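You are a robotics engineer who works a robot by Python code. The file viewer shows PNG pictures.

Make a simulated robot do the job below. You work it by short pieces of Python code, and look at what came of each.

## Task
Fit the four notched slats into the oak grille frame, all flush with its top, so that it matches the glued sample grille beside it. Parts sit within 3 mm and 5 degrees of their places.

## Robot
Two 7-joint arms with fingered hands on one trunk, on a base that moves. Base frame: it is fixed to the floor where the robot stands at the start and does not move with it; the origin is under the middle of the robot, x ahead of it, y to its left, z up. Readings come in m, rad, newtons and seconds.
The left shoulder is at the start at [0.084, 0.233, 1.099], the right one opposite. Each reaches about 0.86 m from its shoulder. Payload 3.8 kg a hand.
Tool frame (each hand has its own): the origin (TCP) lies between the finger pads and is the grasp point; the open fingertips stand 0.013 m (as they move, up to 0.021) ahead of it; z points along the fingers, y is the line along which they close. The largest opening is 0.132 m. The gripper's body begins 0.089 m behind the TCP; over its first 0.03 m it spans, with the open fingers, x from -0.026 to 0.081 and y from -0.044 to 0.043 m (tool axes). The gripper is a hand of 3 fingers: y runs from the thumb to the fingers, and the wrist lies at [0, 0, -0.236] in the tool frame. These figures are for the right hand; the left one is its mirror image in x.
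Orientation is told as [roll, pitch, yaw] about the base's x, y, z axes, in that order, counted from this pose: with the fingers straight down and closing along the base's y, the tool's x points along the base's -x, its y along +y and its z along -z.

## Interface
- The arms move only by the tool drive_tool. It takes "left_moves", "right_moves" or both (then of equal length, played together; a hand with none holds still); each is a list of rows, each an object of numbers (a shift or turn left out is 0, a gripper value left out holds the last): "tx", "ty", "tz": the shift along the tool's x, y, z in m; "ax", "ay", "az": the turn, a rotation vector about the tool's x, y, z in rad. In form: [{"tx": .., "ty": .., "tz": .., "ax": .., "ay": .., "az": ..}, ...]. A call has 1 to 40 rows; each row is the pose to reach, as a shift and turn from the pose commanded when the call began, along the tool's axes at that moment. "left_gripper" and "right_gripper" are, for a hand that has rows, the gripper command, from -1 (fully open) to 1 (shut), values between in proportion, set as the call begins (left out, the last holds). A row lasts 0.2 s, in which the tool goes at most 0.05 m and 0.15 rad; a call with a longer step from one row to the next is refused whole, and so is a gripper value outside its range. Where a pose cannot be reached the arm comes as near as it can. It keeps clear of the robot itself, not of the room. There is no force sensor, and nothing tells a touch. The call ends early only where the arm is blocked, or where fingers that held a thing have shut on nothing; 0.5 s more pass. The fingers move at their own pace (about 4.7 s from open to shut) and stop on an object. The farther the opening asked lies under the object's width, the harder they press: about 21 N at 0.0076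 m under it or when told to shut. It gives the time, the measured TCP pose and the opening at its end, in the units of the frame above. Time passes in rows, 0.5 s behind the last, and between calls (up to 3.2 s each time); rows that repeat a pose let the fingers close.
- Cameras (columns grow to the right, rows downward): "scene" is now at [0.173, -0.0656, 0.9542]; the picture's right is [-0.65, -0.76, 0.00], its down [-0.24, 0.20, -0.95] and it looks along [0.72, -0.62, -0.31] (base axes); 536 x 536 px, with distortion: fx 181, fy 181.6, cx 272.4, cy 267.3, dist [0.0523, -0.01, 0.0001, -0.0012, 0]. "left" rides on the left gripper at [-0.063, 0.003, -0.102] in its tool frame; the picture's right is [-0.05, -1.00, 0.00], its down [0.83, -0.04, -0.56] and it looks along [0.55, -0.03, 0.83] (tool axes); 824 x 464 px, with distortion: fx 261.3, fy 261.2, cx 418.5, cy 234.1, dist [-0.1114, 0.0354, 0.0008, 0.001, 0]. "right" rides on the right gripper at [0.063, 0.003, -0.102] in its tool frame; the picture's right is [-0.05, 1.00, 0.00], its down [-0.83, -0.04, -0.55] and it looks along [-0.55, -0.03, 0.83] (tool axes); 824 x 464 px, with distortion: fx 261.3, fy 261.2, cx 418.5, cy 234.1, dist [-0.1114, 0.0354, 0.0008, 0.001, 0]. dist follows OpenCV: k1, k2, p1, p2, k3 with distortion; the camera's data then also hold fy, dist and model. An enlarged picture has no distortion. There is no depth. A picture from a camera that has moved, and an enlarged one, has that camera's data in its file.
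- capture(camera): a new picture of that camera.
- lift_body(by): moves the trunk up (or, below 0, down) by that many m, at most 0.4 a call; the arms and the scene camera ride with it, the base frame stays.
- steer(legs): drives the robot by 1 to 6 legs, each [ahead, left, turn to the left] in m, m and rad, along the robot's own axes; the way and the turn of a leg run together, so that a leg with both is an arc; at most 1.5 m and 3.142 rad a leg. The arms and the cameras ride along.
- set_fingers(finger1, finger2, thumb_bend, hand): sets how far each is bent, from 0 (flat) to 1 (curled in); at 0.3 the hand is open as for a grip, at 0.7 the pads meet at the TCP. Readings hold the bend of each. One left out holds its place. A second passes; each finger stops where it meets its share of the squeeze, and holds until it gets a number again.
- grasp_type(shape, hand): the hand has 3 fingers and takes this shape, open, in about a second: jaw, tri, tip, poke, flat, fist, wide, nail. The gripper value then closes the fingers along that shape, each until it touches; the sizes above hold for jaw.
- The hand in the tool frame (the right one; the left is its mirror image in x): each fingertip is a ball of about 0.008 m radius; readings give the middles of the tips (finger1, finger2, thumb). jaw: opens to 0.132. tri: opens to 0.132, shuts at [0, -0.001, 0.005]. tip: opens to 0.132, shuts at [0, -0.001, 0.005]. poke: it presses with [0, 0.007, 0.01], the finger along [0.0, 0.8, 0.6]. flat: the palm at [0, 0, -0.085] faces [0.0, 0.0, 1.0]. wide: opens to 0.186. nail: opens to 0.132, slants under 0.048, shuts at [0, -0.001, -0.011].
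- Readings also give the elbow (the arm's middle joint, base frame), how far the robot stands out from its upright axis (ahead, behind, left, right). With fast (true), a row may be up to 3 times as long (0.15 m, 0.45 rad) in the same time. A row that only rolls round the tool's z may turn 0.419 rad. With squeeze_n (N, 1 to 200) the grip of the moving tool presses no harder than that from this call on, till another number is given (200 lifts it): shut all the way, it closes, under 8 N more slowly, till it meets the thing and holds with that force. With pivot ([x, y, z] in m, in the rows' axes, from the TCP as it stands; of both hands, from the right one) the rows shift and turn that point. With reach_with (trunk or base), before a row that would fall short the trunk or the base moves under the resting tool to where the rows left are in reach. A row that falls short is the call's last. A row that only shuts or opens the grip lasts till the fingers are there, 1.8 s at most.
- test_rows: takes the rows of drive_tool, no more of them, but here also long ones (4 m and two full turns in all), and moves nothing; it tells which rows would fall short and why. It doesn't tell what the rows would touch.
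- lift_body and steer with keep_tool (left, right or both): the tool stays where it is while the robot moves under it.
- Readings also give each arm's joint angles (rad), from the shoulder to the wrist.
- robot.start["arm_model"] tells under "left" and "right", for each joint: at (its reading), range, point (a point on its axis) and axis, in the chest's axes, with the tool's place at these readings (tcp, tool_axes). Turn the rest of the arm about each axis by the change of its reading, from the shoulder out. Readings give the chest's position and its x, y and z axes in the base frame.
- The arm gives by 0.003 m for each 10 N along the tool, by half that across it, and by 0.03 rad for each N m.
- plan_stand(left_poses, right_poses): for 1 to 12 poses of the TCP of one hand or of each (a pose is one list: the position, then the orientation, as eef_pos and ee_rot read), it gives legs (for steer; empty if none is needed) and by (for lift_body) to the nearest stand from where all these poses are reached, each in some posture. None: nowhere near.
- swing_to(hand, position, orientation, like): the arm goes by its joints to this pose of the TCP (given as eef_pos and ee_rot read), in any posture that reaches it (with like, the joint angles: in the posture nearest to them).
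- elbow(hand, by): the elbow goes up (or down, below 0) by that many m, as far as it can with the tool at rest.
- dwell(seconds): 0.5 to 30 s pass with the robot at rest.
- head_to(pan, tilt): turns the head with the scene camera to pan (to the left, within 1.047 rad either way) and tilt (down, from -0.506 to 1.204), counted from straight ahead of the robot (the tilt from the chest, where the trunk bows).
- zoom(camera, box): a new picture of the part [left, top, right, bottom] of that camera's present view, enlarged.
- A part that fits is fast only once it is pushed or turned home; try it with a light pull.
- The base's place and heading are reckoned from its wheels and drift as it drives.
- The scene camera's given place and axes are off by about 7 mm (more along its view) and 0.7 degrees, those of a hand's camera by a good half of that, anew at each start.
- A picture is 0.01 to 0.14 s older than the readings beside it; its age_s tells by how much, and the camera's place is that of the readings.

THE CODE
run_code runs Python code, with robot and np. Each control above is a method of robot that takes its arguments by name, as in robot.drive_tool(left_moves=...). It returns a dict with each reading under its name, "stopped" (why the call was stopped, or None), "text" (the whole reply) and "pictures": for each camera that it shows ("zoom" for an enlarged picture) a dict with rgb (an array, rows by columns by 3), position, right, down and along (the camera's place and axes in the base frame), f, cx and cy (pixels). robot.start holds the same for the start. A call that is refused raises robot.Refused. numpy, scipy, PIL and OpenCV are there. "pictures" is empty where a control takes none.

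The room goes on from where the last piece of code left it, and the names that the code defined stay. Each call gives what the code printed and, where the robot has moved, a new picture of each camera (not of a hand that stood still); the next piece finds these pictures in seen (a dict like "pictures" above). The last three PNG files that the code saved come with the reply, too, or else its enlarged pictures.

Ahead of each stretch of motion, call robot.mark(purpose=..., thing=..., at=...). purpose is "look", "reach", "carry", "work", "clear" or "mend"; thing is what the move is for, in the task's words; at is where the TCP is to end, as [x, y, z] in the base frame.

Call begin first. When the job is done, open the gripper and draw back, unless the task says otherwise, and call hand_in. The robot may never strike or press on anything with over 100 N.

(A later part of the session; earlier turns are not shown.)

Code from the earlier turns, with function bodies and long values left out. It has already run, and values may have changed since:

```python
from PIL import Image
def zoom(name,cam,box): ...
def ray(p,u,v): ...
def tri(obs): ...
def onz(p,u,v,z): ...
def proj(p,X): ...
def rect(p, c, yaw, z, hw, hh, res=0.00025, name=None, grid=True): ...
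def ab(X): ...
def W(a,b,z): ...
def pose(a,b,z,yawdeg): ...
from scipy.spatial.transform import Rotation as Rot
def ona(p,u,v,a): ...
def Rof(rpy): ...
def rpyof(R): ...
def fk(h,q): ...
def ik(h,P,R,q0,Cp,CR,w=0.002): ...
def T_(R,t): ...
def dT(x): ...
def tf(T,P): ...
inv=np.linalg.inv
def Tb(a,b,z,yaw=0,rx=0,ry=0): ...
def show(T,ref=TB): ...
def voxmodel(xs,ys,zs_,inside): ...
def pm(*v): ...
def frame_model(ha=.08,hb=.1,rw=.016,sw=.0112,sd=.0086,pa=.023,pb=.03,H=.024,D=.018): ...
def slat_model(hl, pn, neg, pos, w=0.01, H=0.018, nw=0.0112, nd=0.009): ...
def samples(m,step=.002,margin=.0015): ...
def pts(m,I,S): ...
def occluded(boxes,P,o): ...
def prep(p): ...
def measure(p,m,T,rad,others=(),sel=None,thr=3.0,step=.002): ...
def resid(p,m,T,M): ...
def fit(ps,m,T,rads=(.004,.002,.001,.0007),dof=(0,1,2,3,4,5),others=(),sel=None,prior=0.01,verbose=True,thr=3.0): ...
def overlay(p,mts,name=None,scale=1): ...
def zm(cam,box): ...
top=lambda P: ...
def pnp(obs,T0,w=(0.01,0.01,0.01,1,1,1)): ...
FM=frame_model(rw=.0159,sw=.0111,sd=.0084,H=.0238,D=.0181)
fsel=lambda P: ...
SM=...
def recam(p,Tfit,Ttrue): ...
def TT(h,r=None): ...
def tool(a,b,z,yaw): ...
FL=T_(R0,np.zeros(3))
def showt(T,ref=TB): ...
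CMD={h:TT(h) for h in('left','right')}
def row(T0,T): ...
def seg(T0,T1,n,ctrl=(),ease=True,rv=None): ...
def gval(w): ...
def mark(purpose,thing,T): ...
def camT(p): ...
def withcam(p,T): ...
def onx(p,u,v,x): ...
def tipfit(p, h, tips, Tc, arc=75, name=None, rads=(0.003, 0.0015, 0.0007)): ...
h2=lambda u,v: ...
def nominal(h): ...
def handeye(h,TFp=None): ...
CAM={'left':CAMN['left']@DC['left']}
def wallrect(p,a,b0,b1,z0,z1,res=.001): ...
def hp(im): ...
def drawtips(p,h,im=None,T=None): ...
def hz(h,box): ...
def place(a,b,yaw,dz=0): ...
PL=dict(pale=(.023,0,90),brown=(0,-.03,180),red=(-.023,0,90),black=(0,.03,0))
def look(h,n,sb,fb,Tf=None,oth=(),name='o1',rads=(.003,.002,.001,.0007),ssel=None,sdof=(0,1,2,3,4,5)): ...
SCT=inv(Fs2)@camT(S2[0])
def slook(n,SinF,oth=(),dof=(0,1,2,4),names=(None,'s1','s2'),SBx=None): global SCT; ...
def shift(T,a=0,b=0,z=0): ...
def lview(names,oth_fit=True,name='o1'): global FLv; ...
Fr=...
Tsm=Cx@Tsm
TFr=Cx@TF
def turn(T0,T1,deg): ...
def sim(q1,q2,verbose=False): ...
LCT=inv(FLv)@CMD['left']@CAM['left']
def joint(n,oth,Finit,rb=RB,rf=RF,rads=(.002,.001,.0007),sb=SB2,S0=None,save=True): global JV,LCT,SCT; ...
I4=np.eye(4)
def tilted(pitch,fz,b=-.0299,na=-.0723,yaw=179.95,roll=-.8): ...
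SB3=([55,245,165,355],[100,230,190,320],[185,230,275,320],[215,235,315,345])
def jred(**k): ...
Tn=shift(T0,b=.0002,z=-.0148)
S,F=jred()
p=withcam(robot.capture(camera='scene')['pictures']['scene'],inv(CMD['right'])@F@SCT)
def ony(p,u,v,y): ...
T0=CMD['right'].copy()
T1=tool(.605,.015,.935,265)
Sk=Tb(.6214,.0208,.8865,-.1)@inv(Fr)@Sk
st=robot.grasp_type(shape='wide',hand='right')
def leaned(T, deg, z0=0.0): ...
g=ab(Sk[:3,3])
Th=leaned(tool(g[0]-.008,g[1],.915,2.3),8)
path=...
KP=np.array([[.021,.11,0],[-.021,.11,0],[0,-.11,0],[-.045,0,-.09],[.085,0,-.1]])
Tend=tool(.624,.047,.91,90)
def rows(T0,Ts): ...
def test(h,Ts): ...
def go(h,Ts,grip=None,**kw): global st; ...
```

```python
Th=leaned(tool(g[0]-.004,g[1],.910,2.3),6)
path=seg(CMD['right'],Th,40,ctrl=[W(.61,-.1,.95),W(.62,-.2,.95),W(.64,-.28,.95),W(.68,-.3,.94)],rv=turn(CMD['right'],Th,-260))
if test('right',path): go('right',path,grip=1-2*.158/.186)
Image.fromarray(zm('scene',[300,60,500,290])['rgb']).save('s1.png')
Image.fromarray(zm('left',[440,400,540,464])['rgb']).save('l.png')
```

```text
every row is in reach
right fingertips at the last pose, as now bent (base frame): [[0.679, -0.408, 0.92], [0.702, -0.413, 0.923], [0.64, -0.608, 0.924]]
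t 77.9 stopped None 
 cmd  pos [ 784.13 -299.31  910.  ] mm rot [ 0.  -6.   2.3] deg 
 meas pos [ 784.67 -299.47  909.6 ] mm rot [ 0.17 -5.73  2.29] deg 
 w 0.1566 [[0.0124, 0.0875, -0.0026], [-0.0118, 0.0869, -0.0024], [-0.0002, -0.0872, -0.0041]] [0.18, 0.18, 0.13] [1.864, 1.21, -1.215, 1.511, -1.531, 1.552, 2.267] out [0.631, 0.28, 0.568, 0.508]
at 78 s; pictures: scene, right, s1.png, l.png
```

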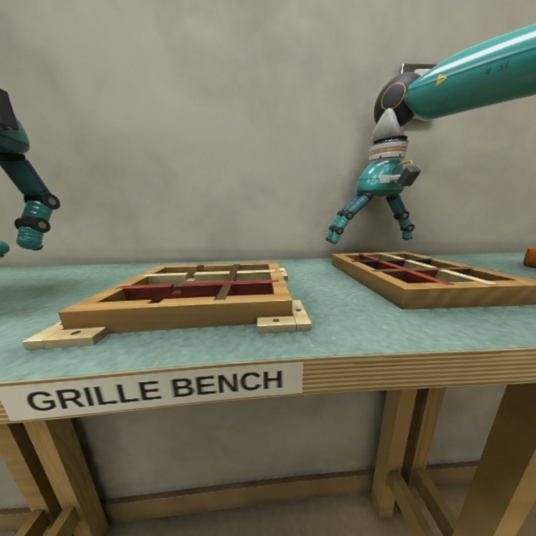

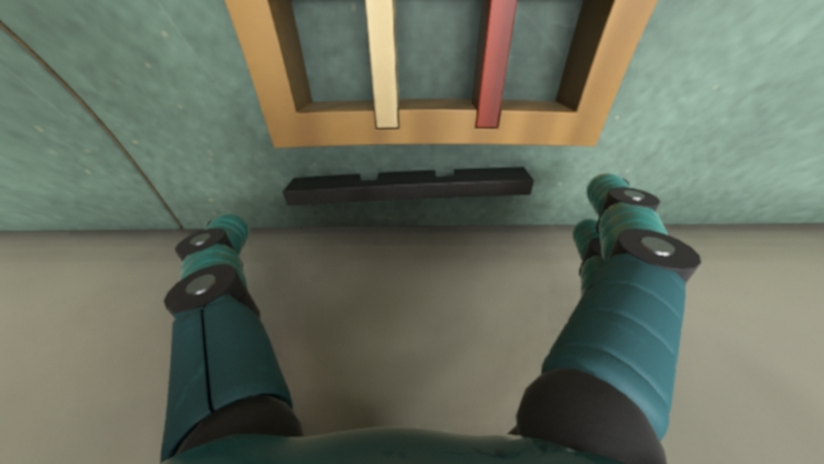

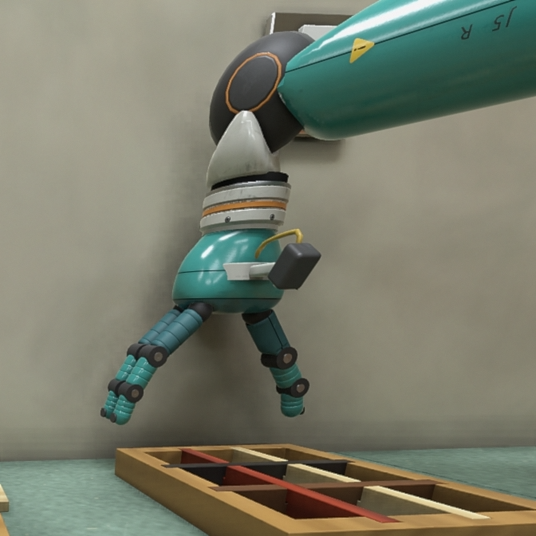

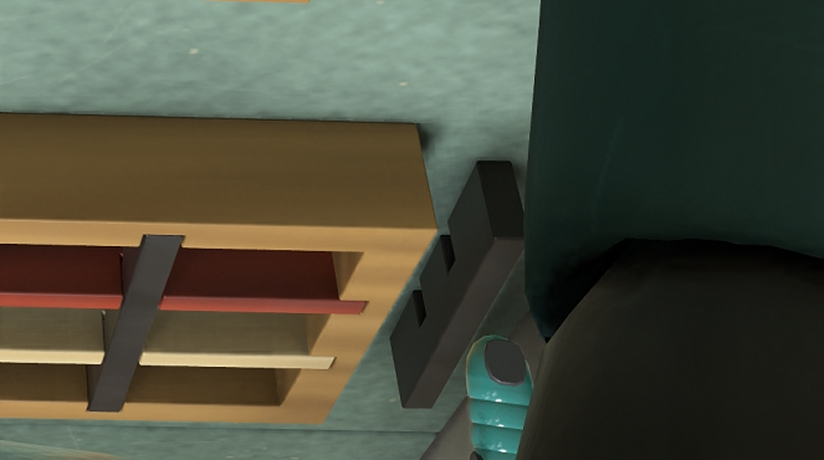

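```python
KB=([265,150,415,235],[400,140,550,225])
Vk=[hz('right',b) for b in KB];Vq=[hz('right',b) for b in([220,0,440,155],[440,0,660,155])]
Tsm2,_=fit(Vq,FM,Tsm,rads=(.004,.003,.002,.001,.0007),sel=lambda P:P[:,2]>-.001,thr=2,dof=(0,1,2,5))
Sk2,_=fit(Vk,SM['black'],Tsm2@inv(Tsm)@Sk,rads=(.002,.001,.0007),dof=(0,1,2,5),thr=2)
print('in tool',show(Sk2,CMD['right']@FL))
full=withcam(seen['right'],CMD['right']@CAM['right'])
print('table back',[ab(onz(full,*q,Sk2[2,3]-.018)) for q in[(300,228),(500,226)]])
pt=[hz('right',b) for b in([170,180,320,265],[520,165,680,260])]
Image.fromarray(np.vstack([np.hstack([overlay(p,[(SM['black'],Sk2)]) for p in Vk]),np.hstack([drawtips(p,'right',None,CMD['right']) for p in pt])])).save('o1.png')
# left camera, tied to the sample
Vl=[withcam(zm('left',b),TFr@LCT) for b in([335,335,495,420],[365,405,505,464],[440,410,540,464])]
Ff,_=fit(Vl[:1]+[withcam(zm('left',[335,270,505,350]),TFr@LCT)],FM,TFr,rads=(.003,.002,.001,.0007),sel=lambda P:P[:,2]>-.001)
Vl=[recam(p,Ff,TFr) for p in Vl]
Sl,_=fit(Vl[2:],SM['black'],Sk2,rads=(.004,.003,.002,.001),dof=(1,2),thr=2,others=[(FM,Tsm2)])
p=recam(Vl[2],Sl,Sk2)
Image.fromarray(drawtips(p,'right',overlay(p,[(SM['black'],Sk2),(FM,Tsm2)]),CMD['right'])).resize((1648,920)).save('l.png')
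```

```text
n [141, 139] med 0.097 mm pos [ 656.3  -285.7   887.25] mm rot [ 0.24 -0.   89.76] deg
  n [147, 146] med 0.138 mm pos [ 786.84 -301.8   880.79] mm rot [-0.  -0.  92.1] deg
in tool pos [ -0.47  -2.59 -29.32] mm rot [ 6.    0.02 89.8 ] deg
table back [array([ 0.8253, -0.3818,  0.8628]), array([ 0.8254, -0.2366,  0.8628])]
  n [446, 308] med 0.078 mm pos [621.31  20.72 886.14] mm rot [-0.01 -0.04 -0.06] deg
  n [288] med 0.130 mm pos [ 788.01 -301.75  879.56] mm rot [-0.  -0.  92.1] deg
at 78 s; pictures: o1.png, l.png
```

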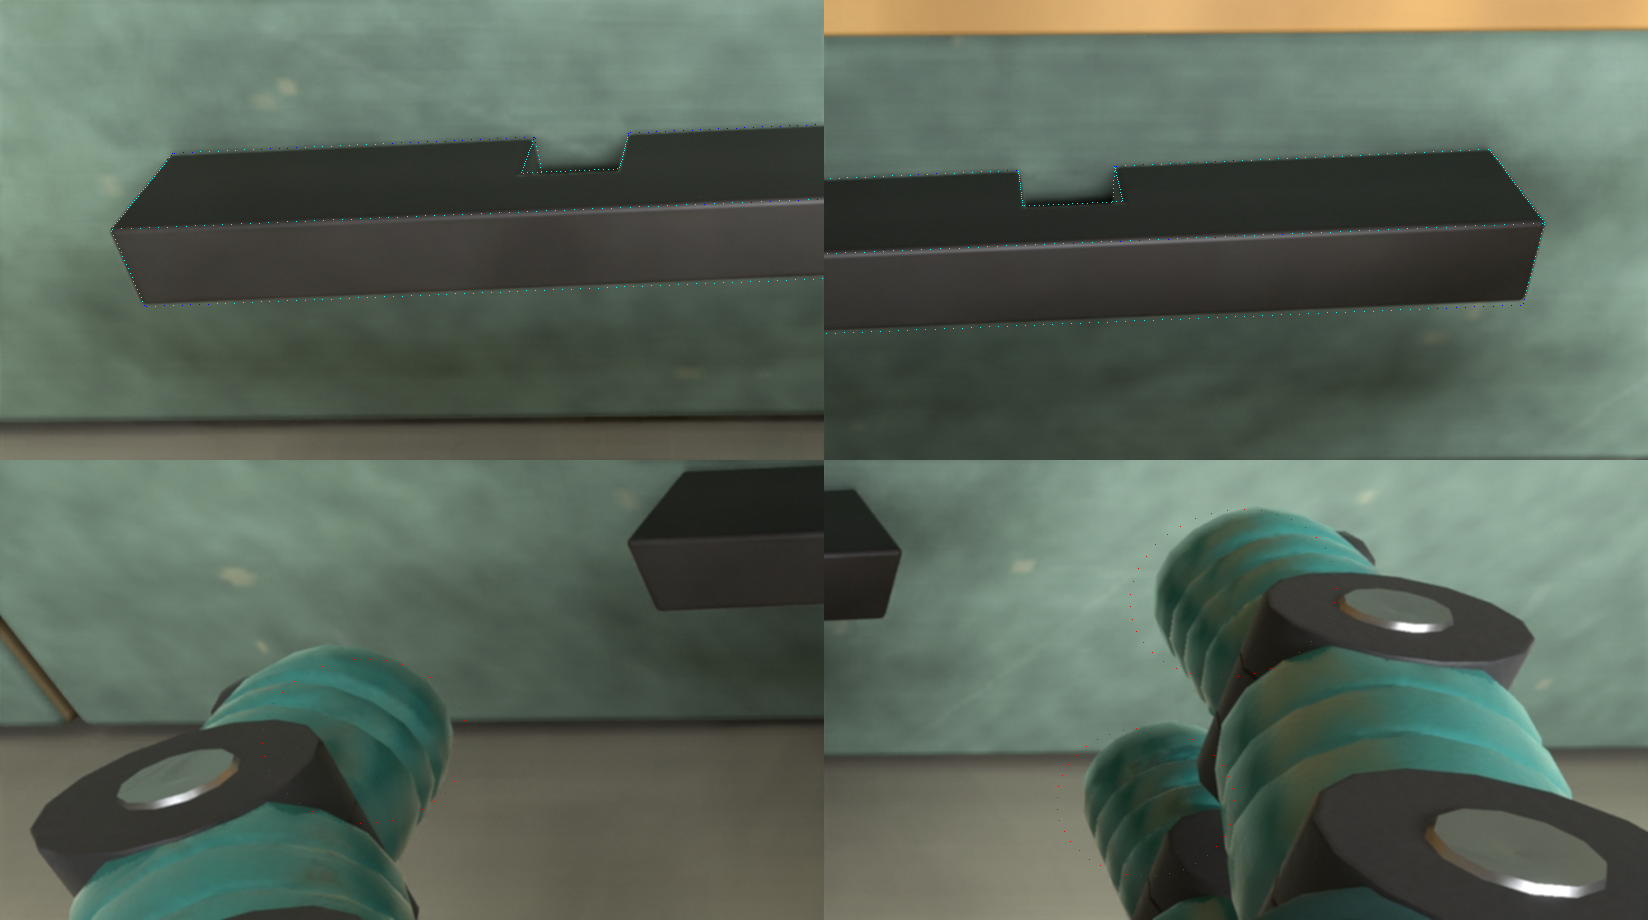

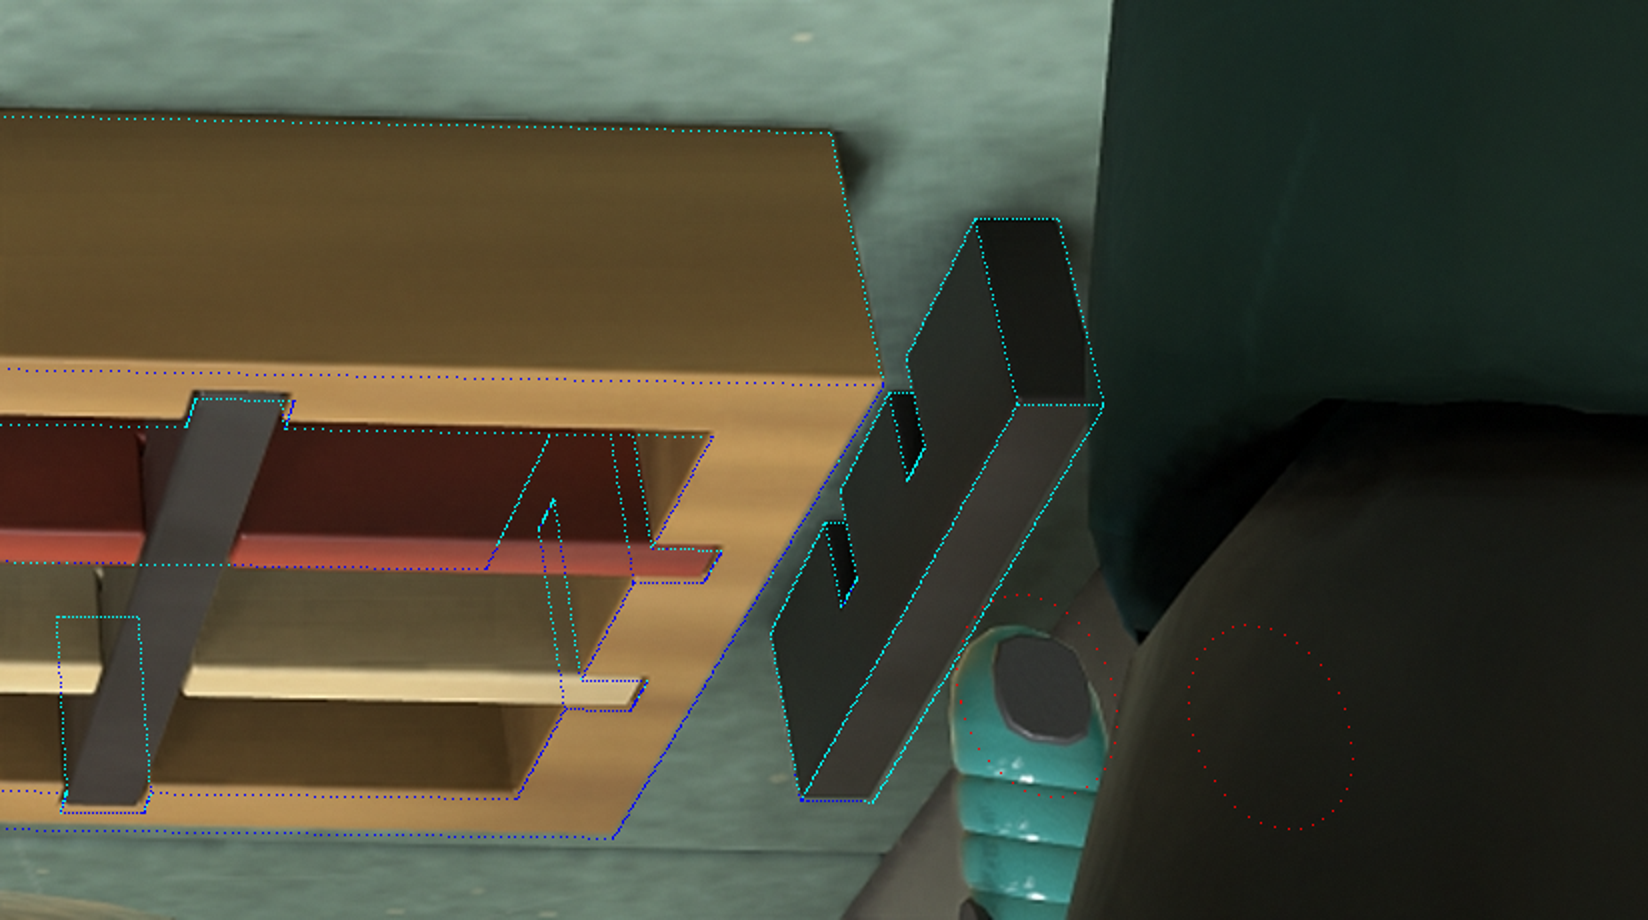

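```python
old=CAM['right'].copy();CAM['right'][:3,3]+=[-.0018,0,.0027]
Cx=CMD['right']@CAM['right']@inv(CMD['right']@old);Sk2=Cx@Sk2;Tsm2=Cx@Tsm2;print(show(Sk2))
g=ab(tf(Sk2,[-.002,0,0]));Tg=leaned(tool(g[0],g[1],g[2]-.003,2.15),6,.002)
mark('reach','black notched slat',Tg)
go('right',seg(CMD['right'],Tg,6,ctrl=[shift(Tg,z=.024)[:3,3]]))
KB=([215,150,375,255],[330,150,480,245],[450,140,620,245])
Vk=[hz('right',b) for b in KB]
Sk3,_=fit(Vk,SM['black'],Sk2,rads=(.002,.001,.0007),dof=(0,1,2,5),thr=2)
print('in tool',show(Sk3,CMD['right']@FL),tf(inv(CMD['right'])@Sk3,[[.072,0,-.005],[-.072,0,-.005]])*1000)
Image.fromarray(np.vstack([drawtips(p,'right',overlay(p,[(SM['black'],Sk3)]),CMD['right']) for p in (Vk[0],Vk[2])])).save('o1.png')
Image.fromarray(zm('left',[450,400,540,464])['rgb']).save('l.png')
```

```text
pos [ 788.91 -301.71  878.29] mm rot [-0.  -0.  92.1] deg
t 79.4 stopped None 
 cmd  pos [ 788.77 -303.72  875.28] mm rot [-0.   -6.    2.15] deg 
 meas pos [ 789.02 -303.61  875.4 ] mm rot [ 0.06 -5.73  2.41] deg 
 w 0.1566 [[0.0124, 0.0875, -0.0026], [-0.0118, 0.0869, -0.0024], [-0.0002, -0.0872, -0.0041]] [0.18, 0.18, 0.13] [1.806, 1.197, -1.229, 1.501, -1.566, 1.489, 2.25] out [0.636, 0.28, 0.568, 0.51]
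  n [115, 144, 123] med 0.162 mm pos [ 788.9  -300.7   877.88] mm rot [-0.   -0.   91.73] deg
in tool pos [0.52 3.01 2.56] mm rot [ 6.    0.04 89.58] deg [[ -0.521   75.0121   2.4681]
 [  0.5344 -68.984    2.3585]]
at 79 s; pictures: scene, right, o1.png, l.png
```

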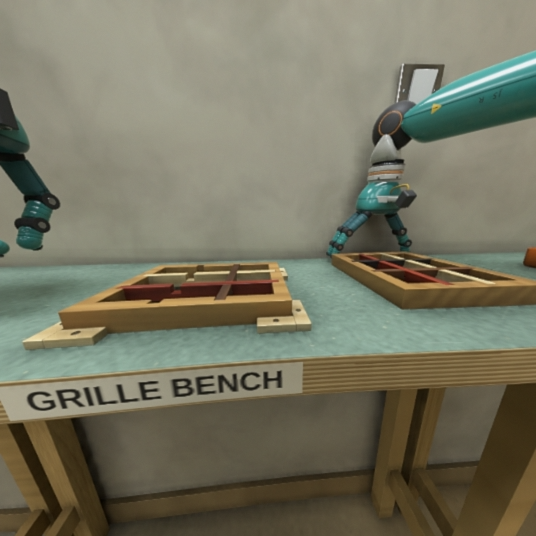

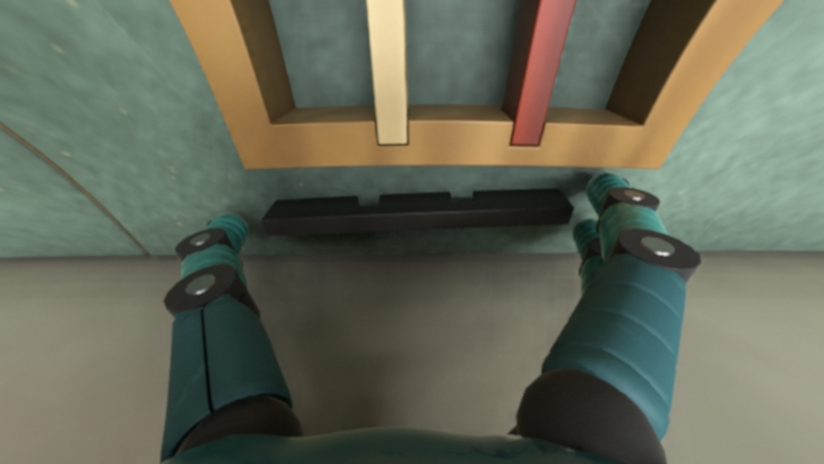

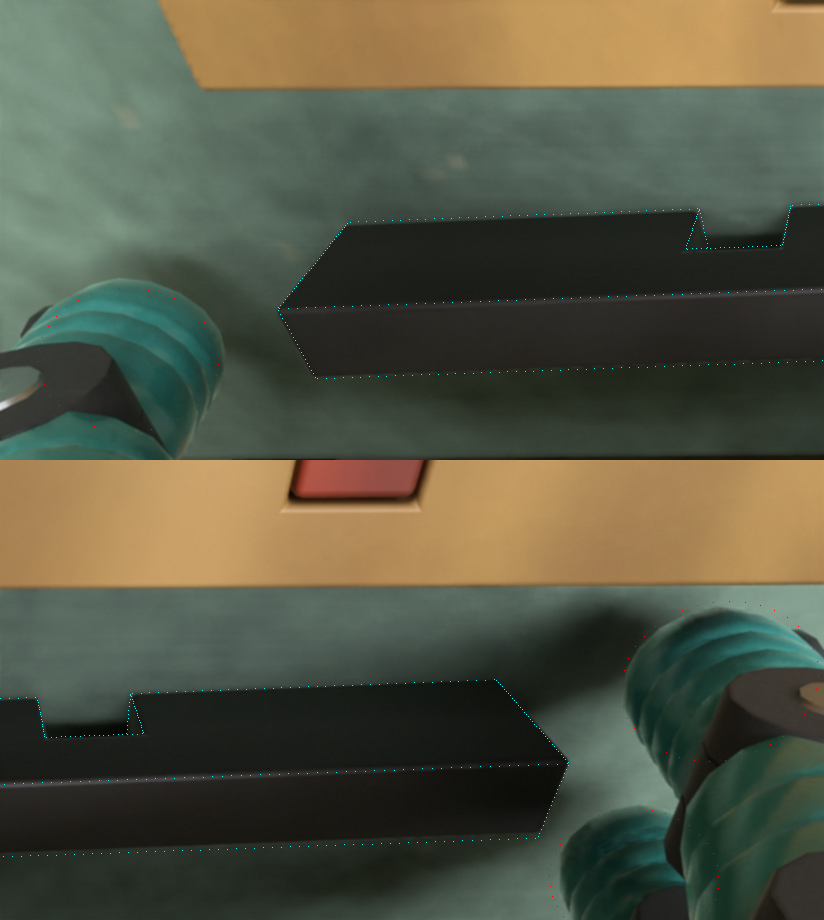

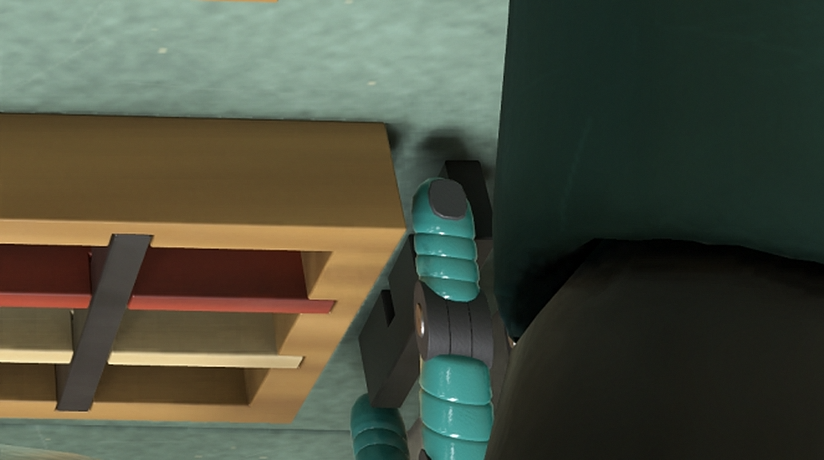

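```python
Tg=CMD['right']@dT(np.array([0,.0009,0,0,0,np.radians(.35)]))
go('right',[Tg]*5,grip=1-2*.128/.186,squeeze_n=3)
Vk=[hz('right',b) for b in KB]
Sk4,_=fit(Vk,SM['black'],Sk3,rads=(.003,.002,.001,.0007),thr=2,prior=.05)
print('in tool',show(Sk4,CMD['right']@FL),tf(inv(CMD['right'])@Sk4,[[.072,0,-.005],[-.072,0,-.005]])*1000)
Image.fromarray(np.vstack([drawtips(p,'right',overlay(p,[(SM['black'],Sk4)]),CMD['right']) for p in (Vk[0],Vk[2])])).save('o1.png')
Image.fromarray(zm('left',[450,400,540,464])['rgb']).save('l.png')
```

```text
t 80.9 stopped None 
 cmd  pos [ 788.74 -302.82  875.28] mm rot [ 0.04 -6.    1.8 ] deg 
 meas pos [ 788.01 -304.43  875.6 ] mm rot [ 0.11 -5.9   1.83] deg 
 w 0.1311 [[0.0119, 0.0751, 0.0052], [-0.0119, 0.0743, 0.0051], [-0.0002, -0.0757, 0.0039]] [0.29, 0.3, 0.31] [1.806, 1.197, -1.229, 1.506, -1.566, 1.489, 2.264] out [0.635, 0.28, 0.568, 0.511]
  n [92, 132, 97] med 0.035 mm pos [ 792.27 -296.61  872.81] mm rot [-2.69  0.75 91.91] deg
in tool pos [ 3.44  6.1  -2.85] mm rot [ 3.31  0.77 90.19] deg [[ -2.9136  78.02     8.8135]
 [ -3.3942 -65.9661   6.8712]]
at 81 s; pictures: scene, right, o1.png, l.png
```

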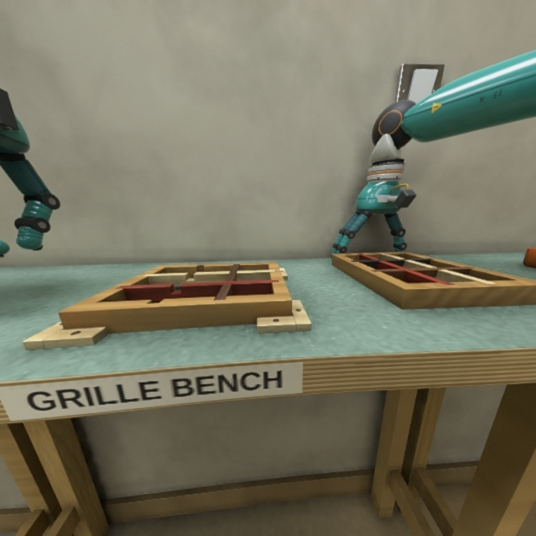

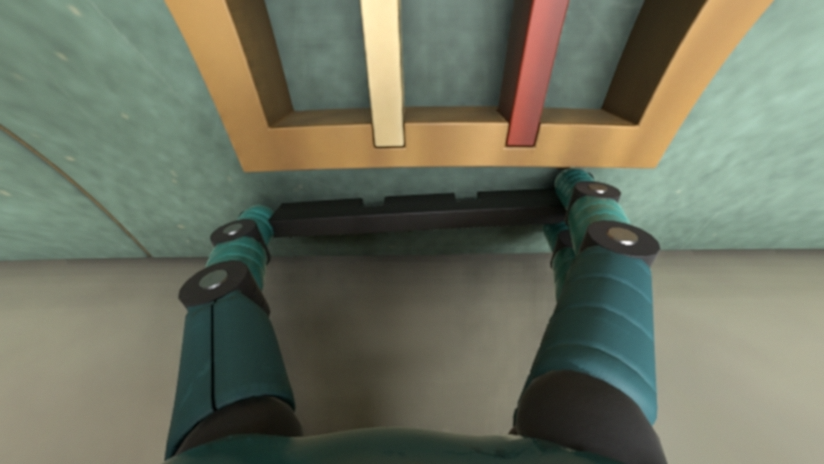

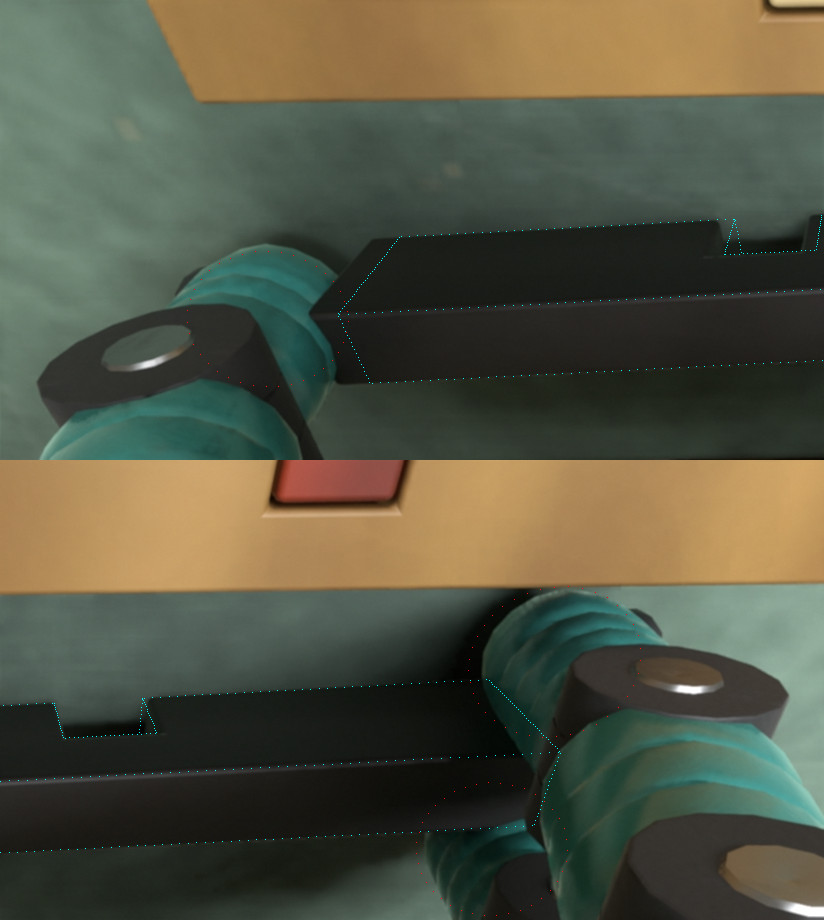

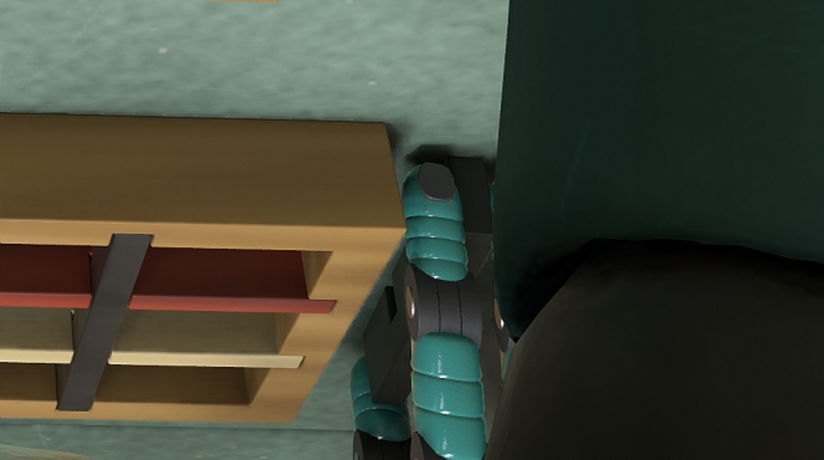

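```python
Si=Sk3@dT(np.array([.0025,0,0,-.04,0,0]))
Si,_=fit(Vk,SM['black'],Si,rads=(.003,.002,.001),thr=1.5,dof=(0,1,3,5))
Sk4,_=fit(Vk,SM['black'],Si,rads=(.001,.0007),thr=1.5,prior=.2)
print('in tool',show(Sk4,CMD['right']@FL),tf(inv(CMD['right'])@Sk4,[[.072,0,-.005],[-.072,0,-.005]])*1000)
G=inv(CMD['right'])@Sk4
FK_=Tb(.6243,.0175,.884,-.1);PL['black']=(0,.03,180)
mark('carry','black notched slat',FK_@place(*PL['black'])@inv(G))
T0=CMD['right'].copy();T1=shift(T0,a=-.012,z=.042)
go('right',seg(T0,T1,6,ctrl=[shift(T0,z=.03)[:3,3]]))
Vk=[hz('right',b) for b in KB]
Sk5,_=fit(Vk,SM['black'],CMD['right']@G,rads=(.002,.001,.0007),thr=1.5,prior=.2)
print('in tool',show(Sk5,CMD['right']@FL),tf(inv(CMD['right'])@Sk5,[[.072,0,-.005],[-.072,0,-.005]])*1000)
Image.fromarray(np.vstack([overlay(p,[(SM['black'],Sk5)]) for p in (Vk[0],Vk[2])])).save('o1.png')
Image.fromarray(zm('scene',[320,180,430,270])['rgb']).save('s1.png')
```

```text
n [99, 140, 100] med 0.068 mm pos [ 788.85 -297.58  877.88] mm rot [-4.19  0.03 92.34] deg
  n [104, 142, 97] med 0.087 mm pos [ 789.72 -297.47  876.56] mm rot [-3.82  0.85 91.84] deg
in tool pos [1.28 5.32 1.15] mm rot [ 2.18  0.88 90.13] deg [[ -0.9279  77.2313   4.9466]
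 [ -1.2458 -66.7514   2.7369]]
t 82.4 stopped None 
 cmd  pos [ 776.74 -302.82  917.28] mm rot [ 0.04 -6.    1.8 ] deg 
 meas pos [ 774.75 -302.62  917.9 ] mm rot [ 0.   -5.9   1.83] deg 
 w 0.1284 [[0.0124, 0.0723, 0.0061], [-0.0121, 0.0701, 0.006], [-0.0002, -0.0723, 0.0063]] [0.31, 0.32, 0.31] [1.873, 1.241, -1.222, 1.553, -1.517, 1.553, 2.285] out [0.622, 0.28, 0.568, 0.516]
  n [91, 122, 78] med 0.042 mm pos [ 780.69 -296.63  912.5 ] mm rot [-4.56  0.31 92.3 ] deg
in tool pos [ 3.62  6.06 -5.19] mm rot [ 1.44  0.29 90.53] deg [[ -2.8316  78.0256  10.5513]
 [ -4.162  -65.9663   9.8173]]
at 82 s; pictures: scene, right, o1.png, s1.png
```

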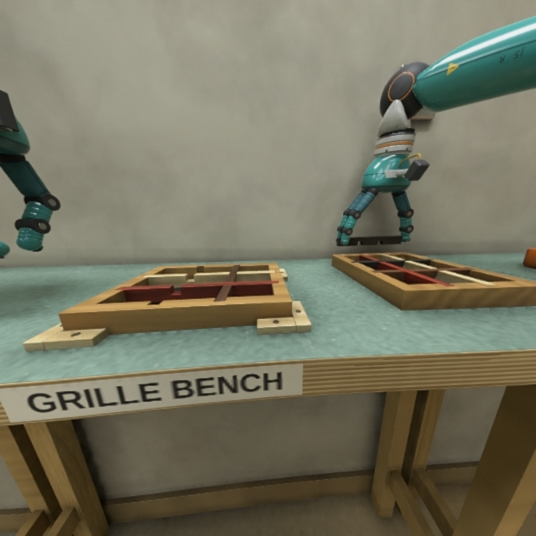

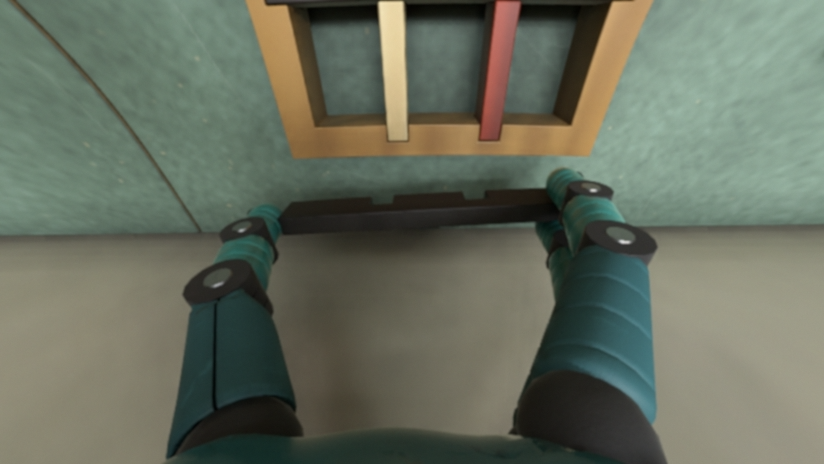

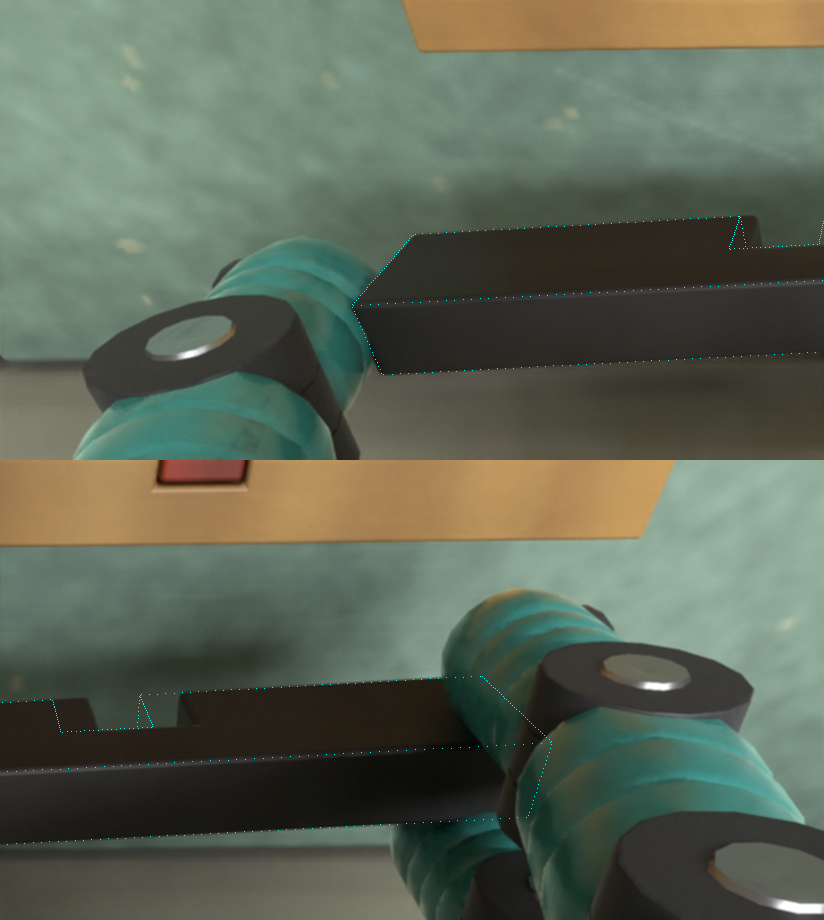

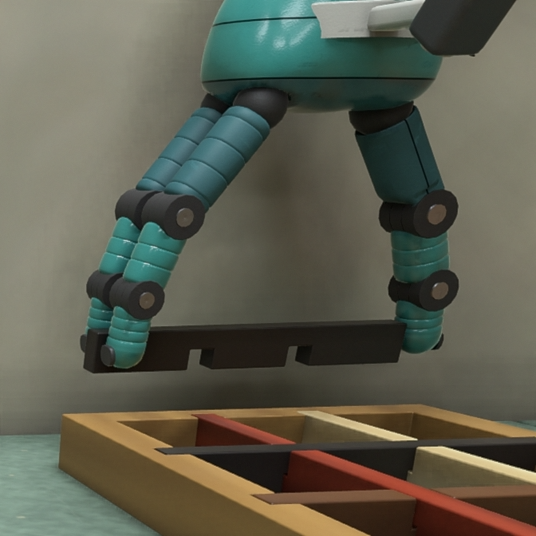

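```python
Si=CMD['right']@G@dT(np.array([.003,0,0,0,0,0]))
Si,_=fit(Vk,SM['black'],Si,rads=(.002,.001),thr=1.5,dof=(0,1,3,5))
Sk5,_=fit(Vk,SM['black'],Si,rads=(.001,.0007),thr=1.5,prior=.2)
print('in tool',show(Sk5,CMD['right']@FL),tf(inv(CMD['right'])@Sk5,[[.072,0,-.007],[-.072,0,-.007]])*1000)
Vs=[withcam(zm('scene',b),FK_@SCT) for b in SB3]
Ff,_=fit(Vs,FM,FK_,rads=(.003,.002,.001,.0007),sel=lambda P:P[:,2]>-.0185,others=[(SM[k],FK_@place(*PL[k])) for k in('pale','brown','red')])
SCT=inv(Ff)@FK_@SCT
p=withcam(zm('scene',[328,195,418,285]),FK_@SCT)
Ss,_=fit([p],SM['black'],Sk5,rads=(.004,.002,.001),thr=1.5,dof=(0,2,4),prior=.1)
p=recam(p,T_(Sk5[:3,:3],Ss[:3,3]),Sk5)
Image.fromarray(drawtips(p,'right',overlay(p,[(SM['black'],Sk5)]),CMD['right'])[150:400]).resize((1608,750),Image.BICUBIC).save('s1.png')
Image.fromarray(np.vstack([drawtips(p,'right',overlay(p,[(SM['black'],Sk5)]),CMD['right']) for p in (Vk[0],Vk[2])])).save('o1.png')
```

```text
n [92, 143, 101] med 0.178 mm pos [ 776.5  -293.    918.42] mm rot [-6.35  0.86 91.97] deg
  n [95, 147, 98] med 0.094 mm pos [ 776.88 -293.22  917.88] mm rot [-6.11  0.2  92.36] deg
in tool pos [0.5  9.59 0.55] mm rot [-0.11  0.18 90.58] deg [[  0.208   81.5629   6.6767]
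 [ -1.2381 -62.4292   6.2306]]
  n [255, 259, 293, 312] med 0.091 mm pos [623.72  17.58 882.07] mm rot [-0.09  0.01 -0.13] deg
  n [266] med 0.183 mm pos [ 776.99 -295.55  917.7 ] mm rot [-6.11  0.06 92.37] deg
at 82 s; pictures: s1.png, o1.png
```

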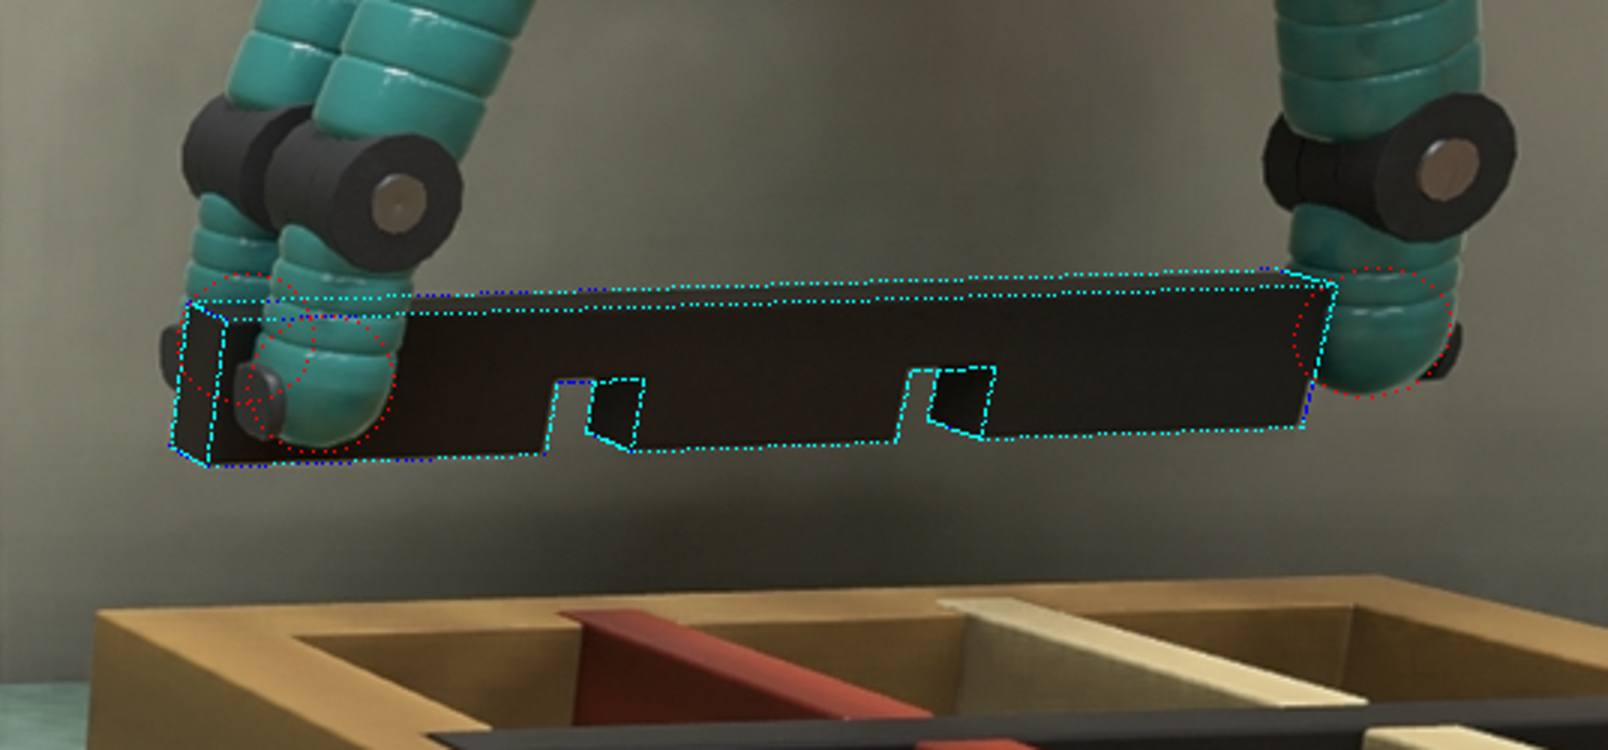

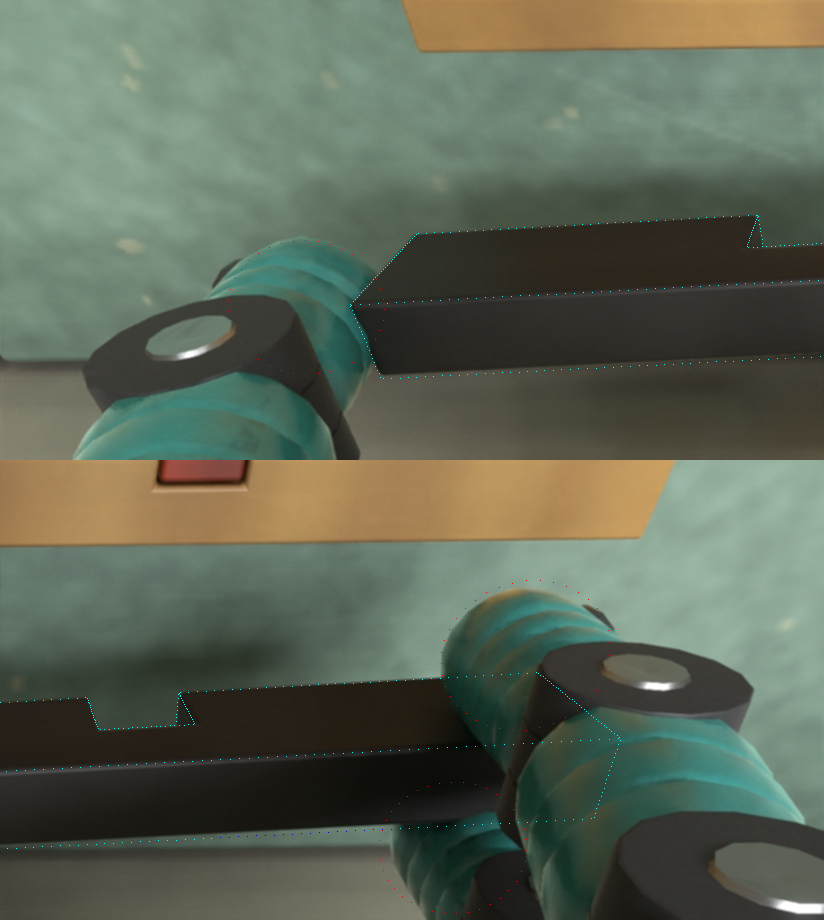

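```python
G=inv(CMD['right'])@Sk5
FK_=Tb(.6243,.018,.884,-.1)
Th=FK_@place(*PL['black'],.025)@inv(G)
T0=CMD['right'].copy()
path=seg(T0,Th,22,ctrl=[W(.70,-.26,.93),W(.635,-.03,.93)])
KP=np.array([[.021,.09,0],[-.021,.09,0],[0,-.085,0],[-.045,0,-.13],[.085,0,-.1],[-.04,0,-.236]])
print(np.array([ab(tf(T,KP))[:,0].max() for T in path]))
if test('right',path): go('right',path)
Image.fromarray(zm('left',[335,290,505,400])['rgb']).save('l.png')
```

```text
[0.8031 0.7968 0.7891 0.7803 0.7705 0.7598 0.7546 0.7502 0.7458 0.7416 0.7376 0.734  0.7306 0.7277 0.7253 0.7232 0.7216 0.7205 0.7197 0.7192 0.719  0.7189]
every row is in reach
right fingertips at the last pose, as now bent (base frame): [[0.549, -0.125, 0.902], [0.558, -0.102, 0.902], [0.69, -0.156, 0.903]]
t 87.3 stopped None 
 cmd  pos [633.93  47.39 908.43] mm rot [ 0.18  0.12 89.32] deg 
 meas pos [633.92  48.54 908.2 ] mm rot [ 0.17  0.34 89.09] deg 
 w 0.1272 [[0.012, 0.0698, 0.0063], [-0.0114, 0.0735, 0.0054], [0.0007, -0.0726, 0.0036]] [0.32, 0.3, 0.32] [2.082, 0.464, -1.244, 1.541, -1.487, 1.644, 1.55] out [0.531, 0.28, 0.568, 0.302]
at 87 s; pictures: scene, right, l.png
```

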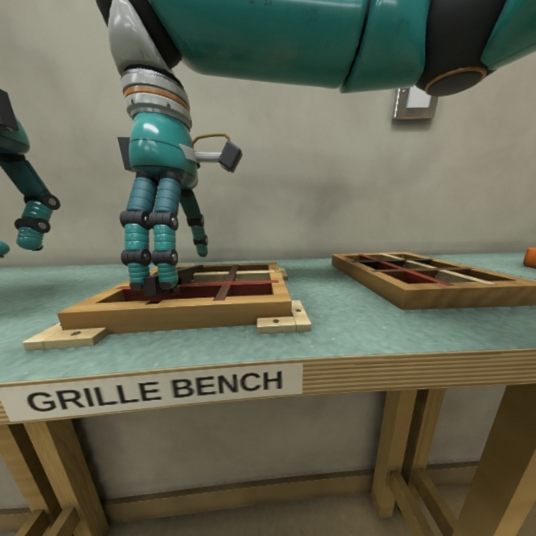

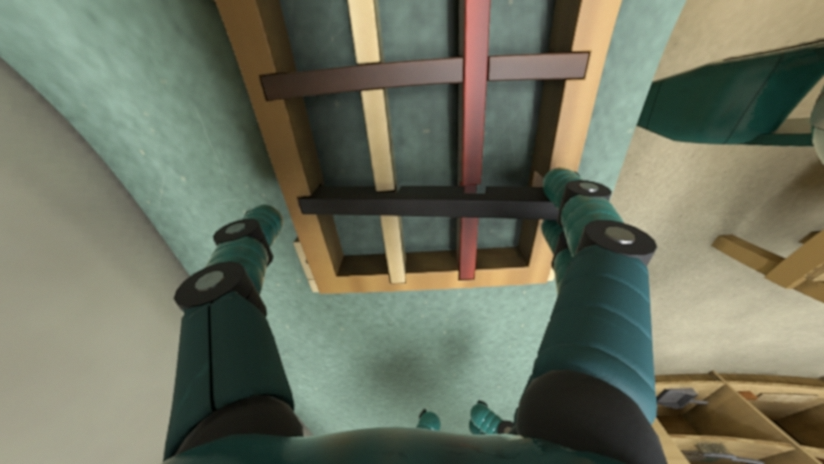

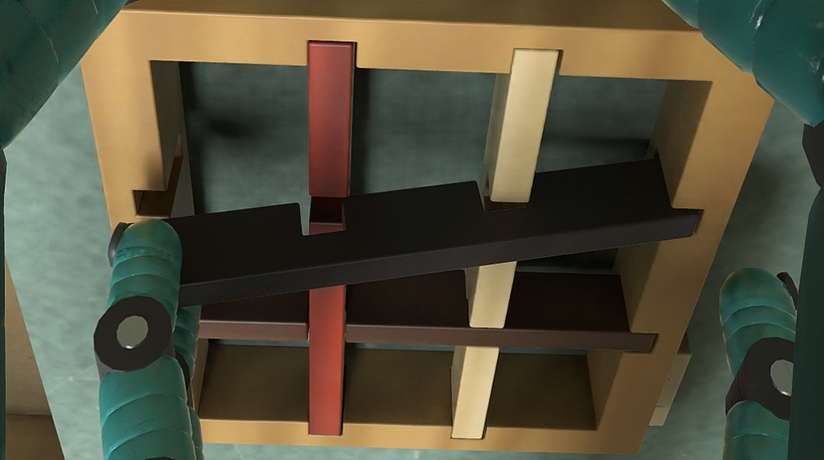

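```python
KB2=([280,160,420,245],[370,160,510,245],[460,150,600,245])
KF=([200,0,420,150],[440,0,640,150],[280,215,430,305],[430,215,580,305])
SB4=([55,245,165,355],[110,235,200,325],[150,235,240,325],[215,235,315,345])
S0=T_(Rot.from_euler('xyz',[0,-10,180],degrees=True).as_matrix(),[.001,.03,.0125])
def jblack(**k): return joint('black',['pale','brown','red'],F,rb=KB2,rf=KF,sb=SB4,save=False,**k)
F=FK_.copy()
S,F=jblack(S0=S0,rads=(.004,.003,.002,.001,.0007))
S,F=jblack(S0=inv(F)@S)
Sf=inv(F)@S
def others_fit():
    out={}
    for k in('pale','red','brown'):
        ot=[(FM,I4),(SM['black'],inv(F)@S)]+[(SM[j],place(*PL[j])) for j in('pale','red','brown') if j!=k]
        out[k],_=fit(JV['right']+JV['scene']+JV['left'],SM[k],place(*PL[k]),rads=(.001,.0007),thr=2,others=ot,verbose=False,prior=.1);print(k,show(out[k],I4))
    return out
OT=others_fit()
def views(lines=True):
    mts=[(FM,I4),(SM['black'],inv(F)@S)]+[(SM[k],OT[k]) for k in OT] if lines else []
    pz=withcam(zm('left',[340,305,500,375]),LCT)
    im=np.vstack([overlay(pz,mts),overlay(JV['right'][0],mts),overlay(JV['right'][2],mts)])
    Image.fromarray((255*(im/255.)**.7).astype(np.uint8)).save('j_left.png');overlay(JV['scene'][1],mts,'j_scene',2)
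views()
print('tips',tf(inv(F)@CMD['right'],np.array(st['right_fingertips']))*1000)
print('top ends',tf(Sf,[[.072,0,0],[-.072,0,0]])*1000,'notch corners',tf(Sf,[[x,0,-.018] for x in(.0286,.0174,-.0174,-.0286)])*1000)
```

```text
frame pos [624.37  18.6  883.83] mm rot [ 0.09 -0.05  0.07] deg 
hand cam only pos [-0.64 32.93  7.96] mm rot [   0.73  -10.25 -179.32] deg 
all cams      pos [-0.76 33.11  7.64] mm rot [   0.94   -9.91 -179.5 ] deg [91, 132, 96, 11, 23, 18, 0, 41, 22] 
in tool pos [  4.22  10.36 -16.93] mm rot [ 0.73 -9.67 91.28] deg
bottom ends [[-74.77, 32.17, 2.3], [67.07, 33.4, -22.48]]
frame pos [624.36  18.59 883.85] mm rot [ 0.09 -0.06  0.05] deg 
hand cam only pos [-0.76 33.09  7.69] mm rot [   0.89   -9.81 -179.53] deg 
all cams      pos [-0.78 33.07  7.72] mm rot [   0.94   -9.66 -179.62] deg [91, 130, 99, 5, 20, 17, 0, 40, 22] 
in tool pos [  4.18  10.39 -16.83] mm rot [ 0.74 -9.42 91.14] deg
bottom ends [[-74.77, 32.28, 2.06], [67.18, 33.22, -22.1]]
pale pos [22.59  0.18  0.05] mm rot [-0.65  0.04 90.01] deg
red pos [-23.27  -0.34   0.04] mm rot [ 0.16  0.06 90.1 ] deg
brown pos [ -0.07 -29.76   0.05] mm rot [   0.49    0.09 -179.82] deg
tips [[-60.3467  17.687   18.5585]
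 [-63.7451  41.1352  19.3909]
 [ 82.1955  27.1835  20.6279]]
top ends [[-71.7549  32.5964  19.8018]
 [ 70.2012  33.5398  -4.3555]] notch corners [[-31.9881  32.5656  -5.2215]
 [-20.9471  32.6389  -7.1004]
 [ 13.359   32.8669 -12.9384]
 [ 24.4     32.9403 -14.8173]]
at 87 s; pictures: j_left.png, j_scene.png
```

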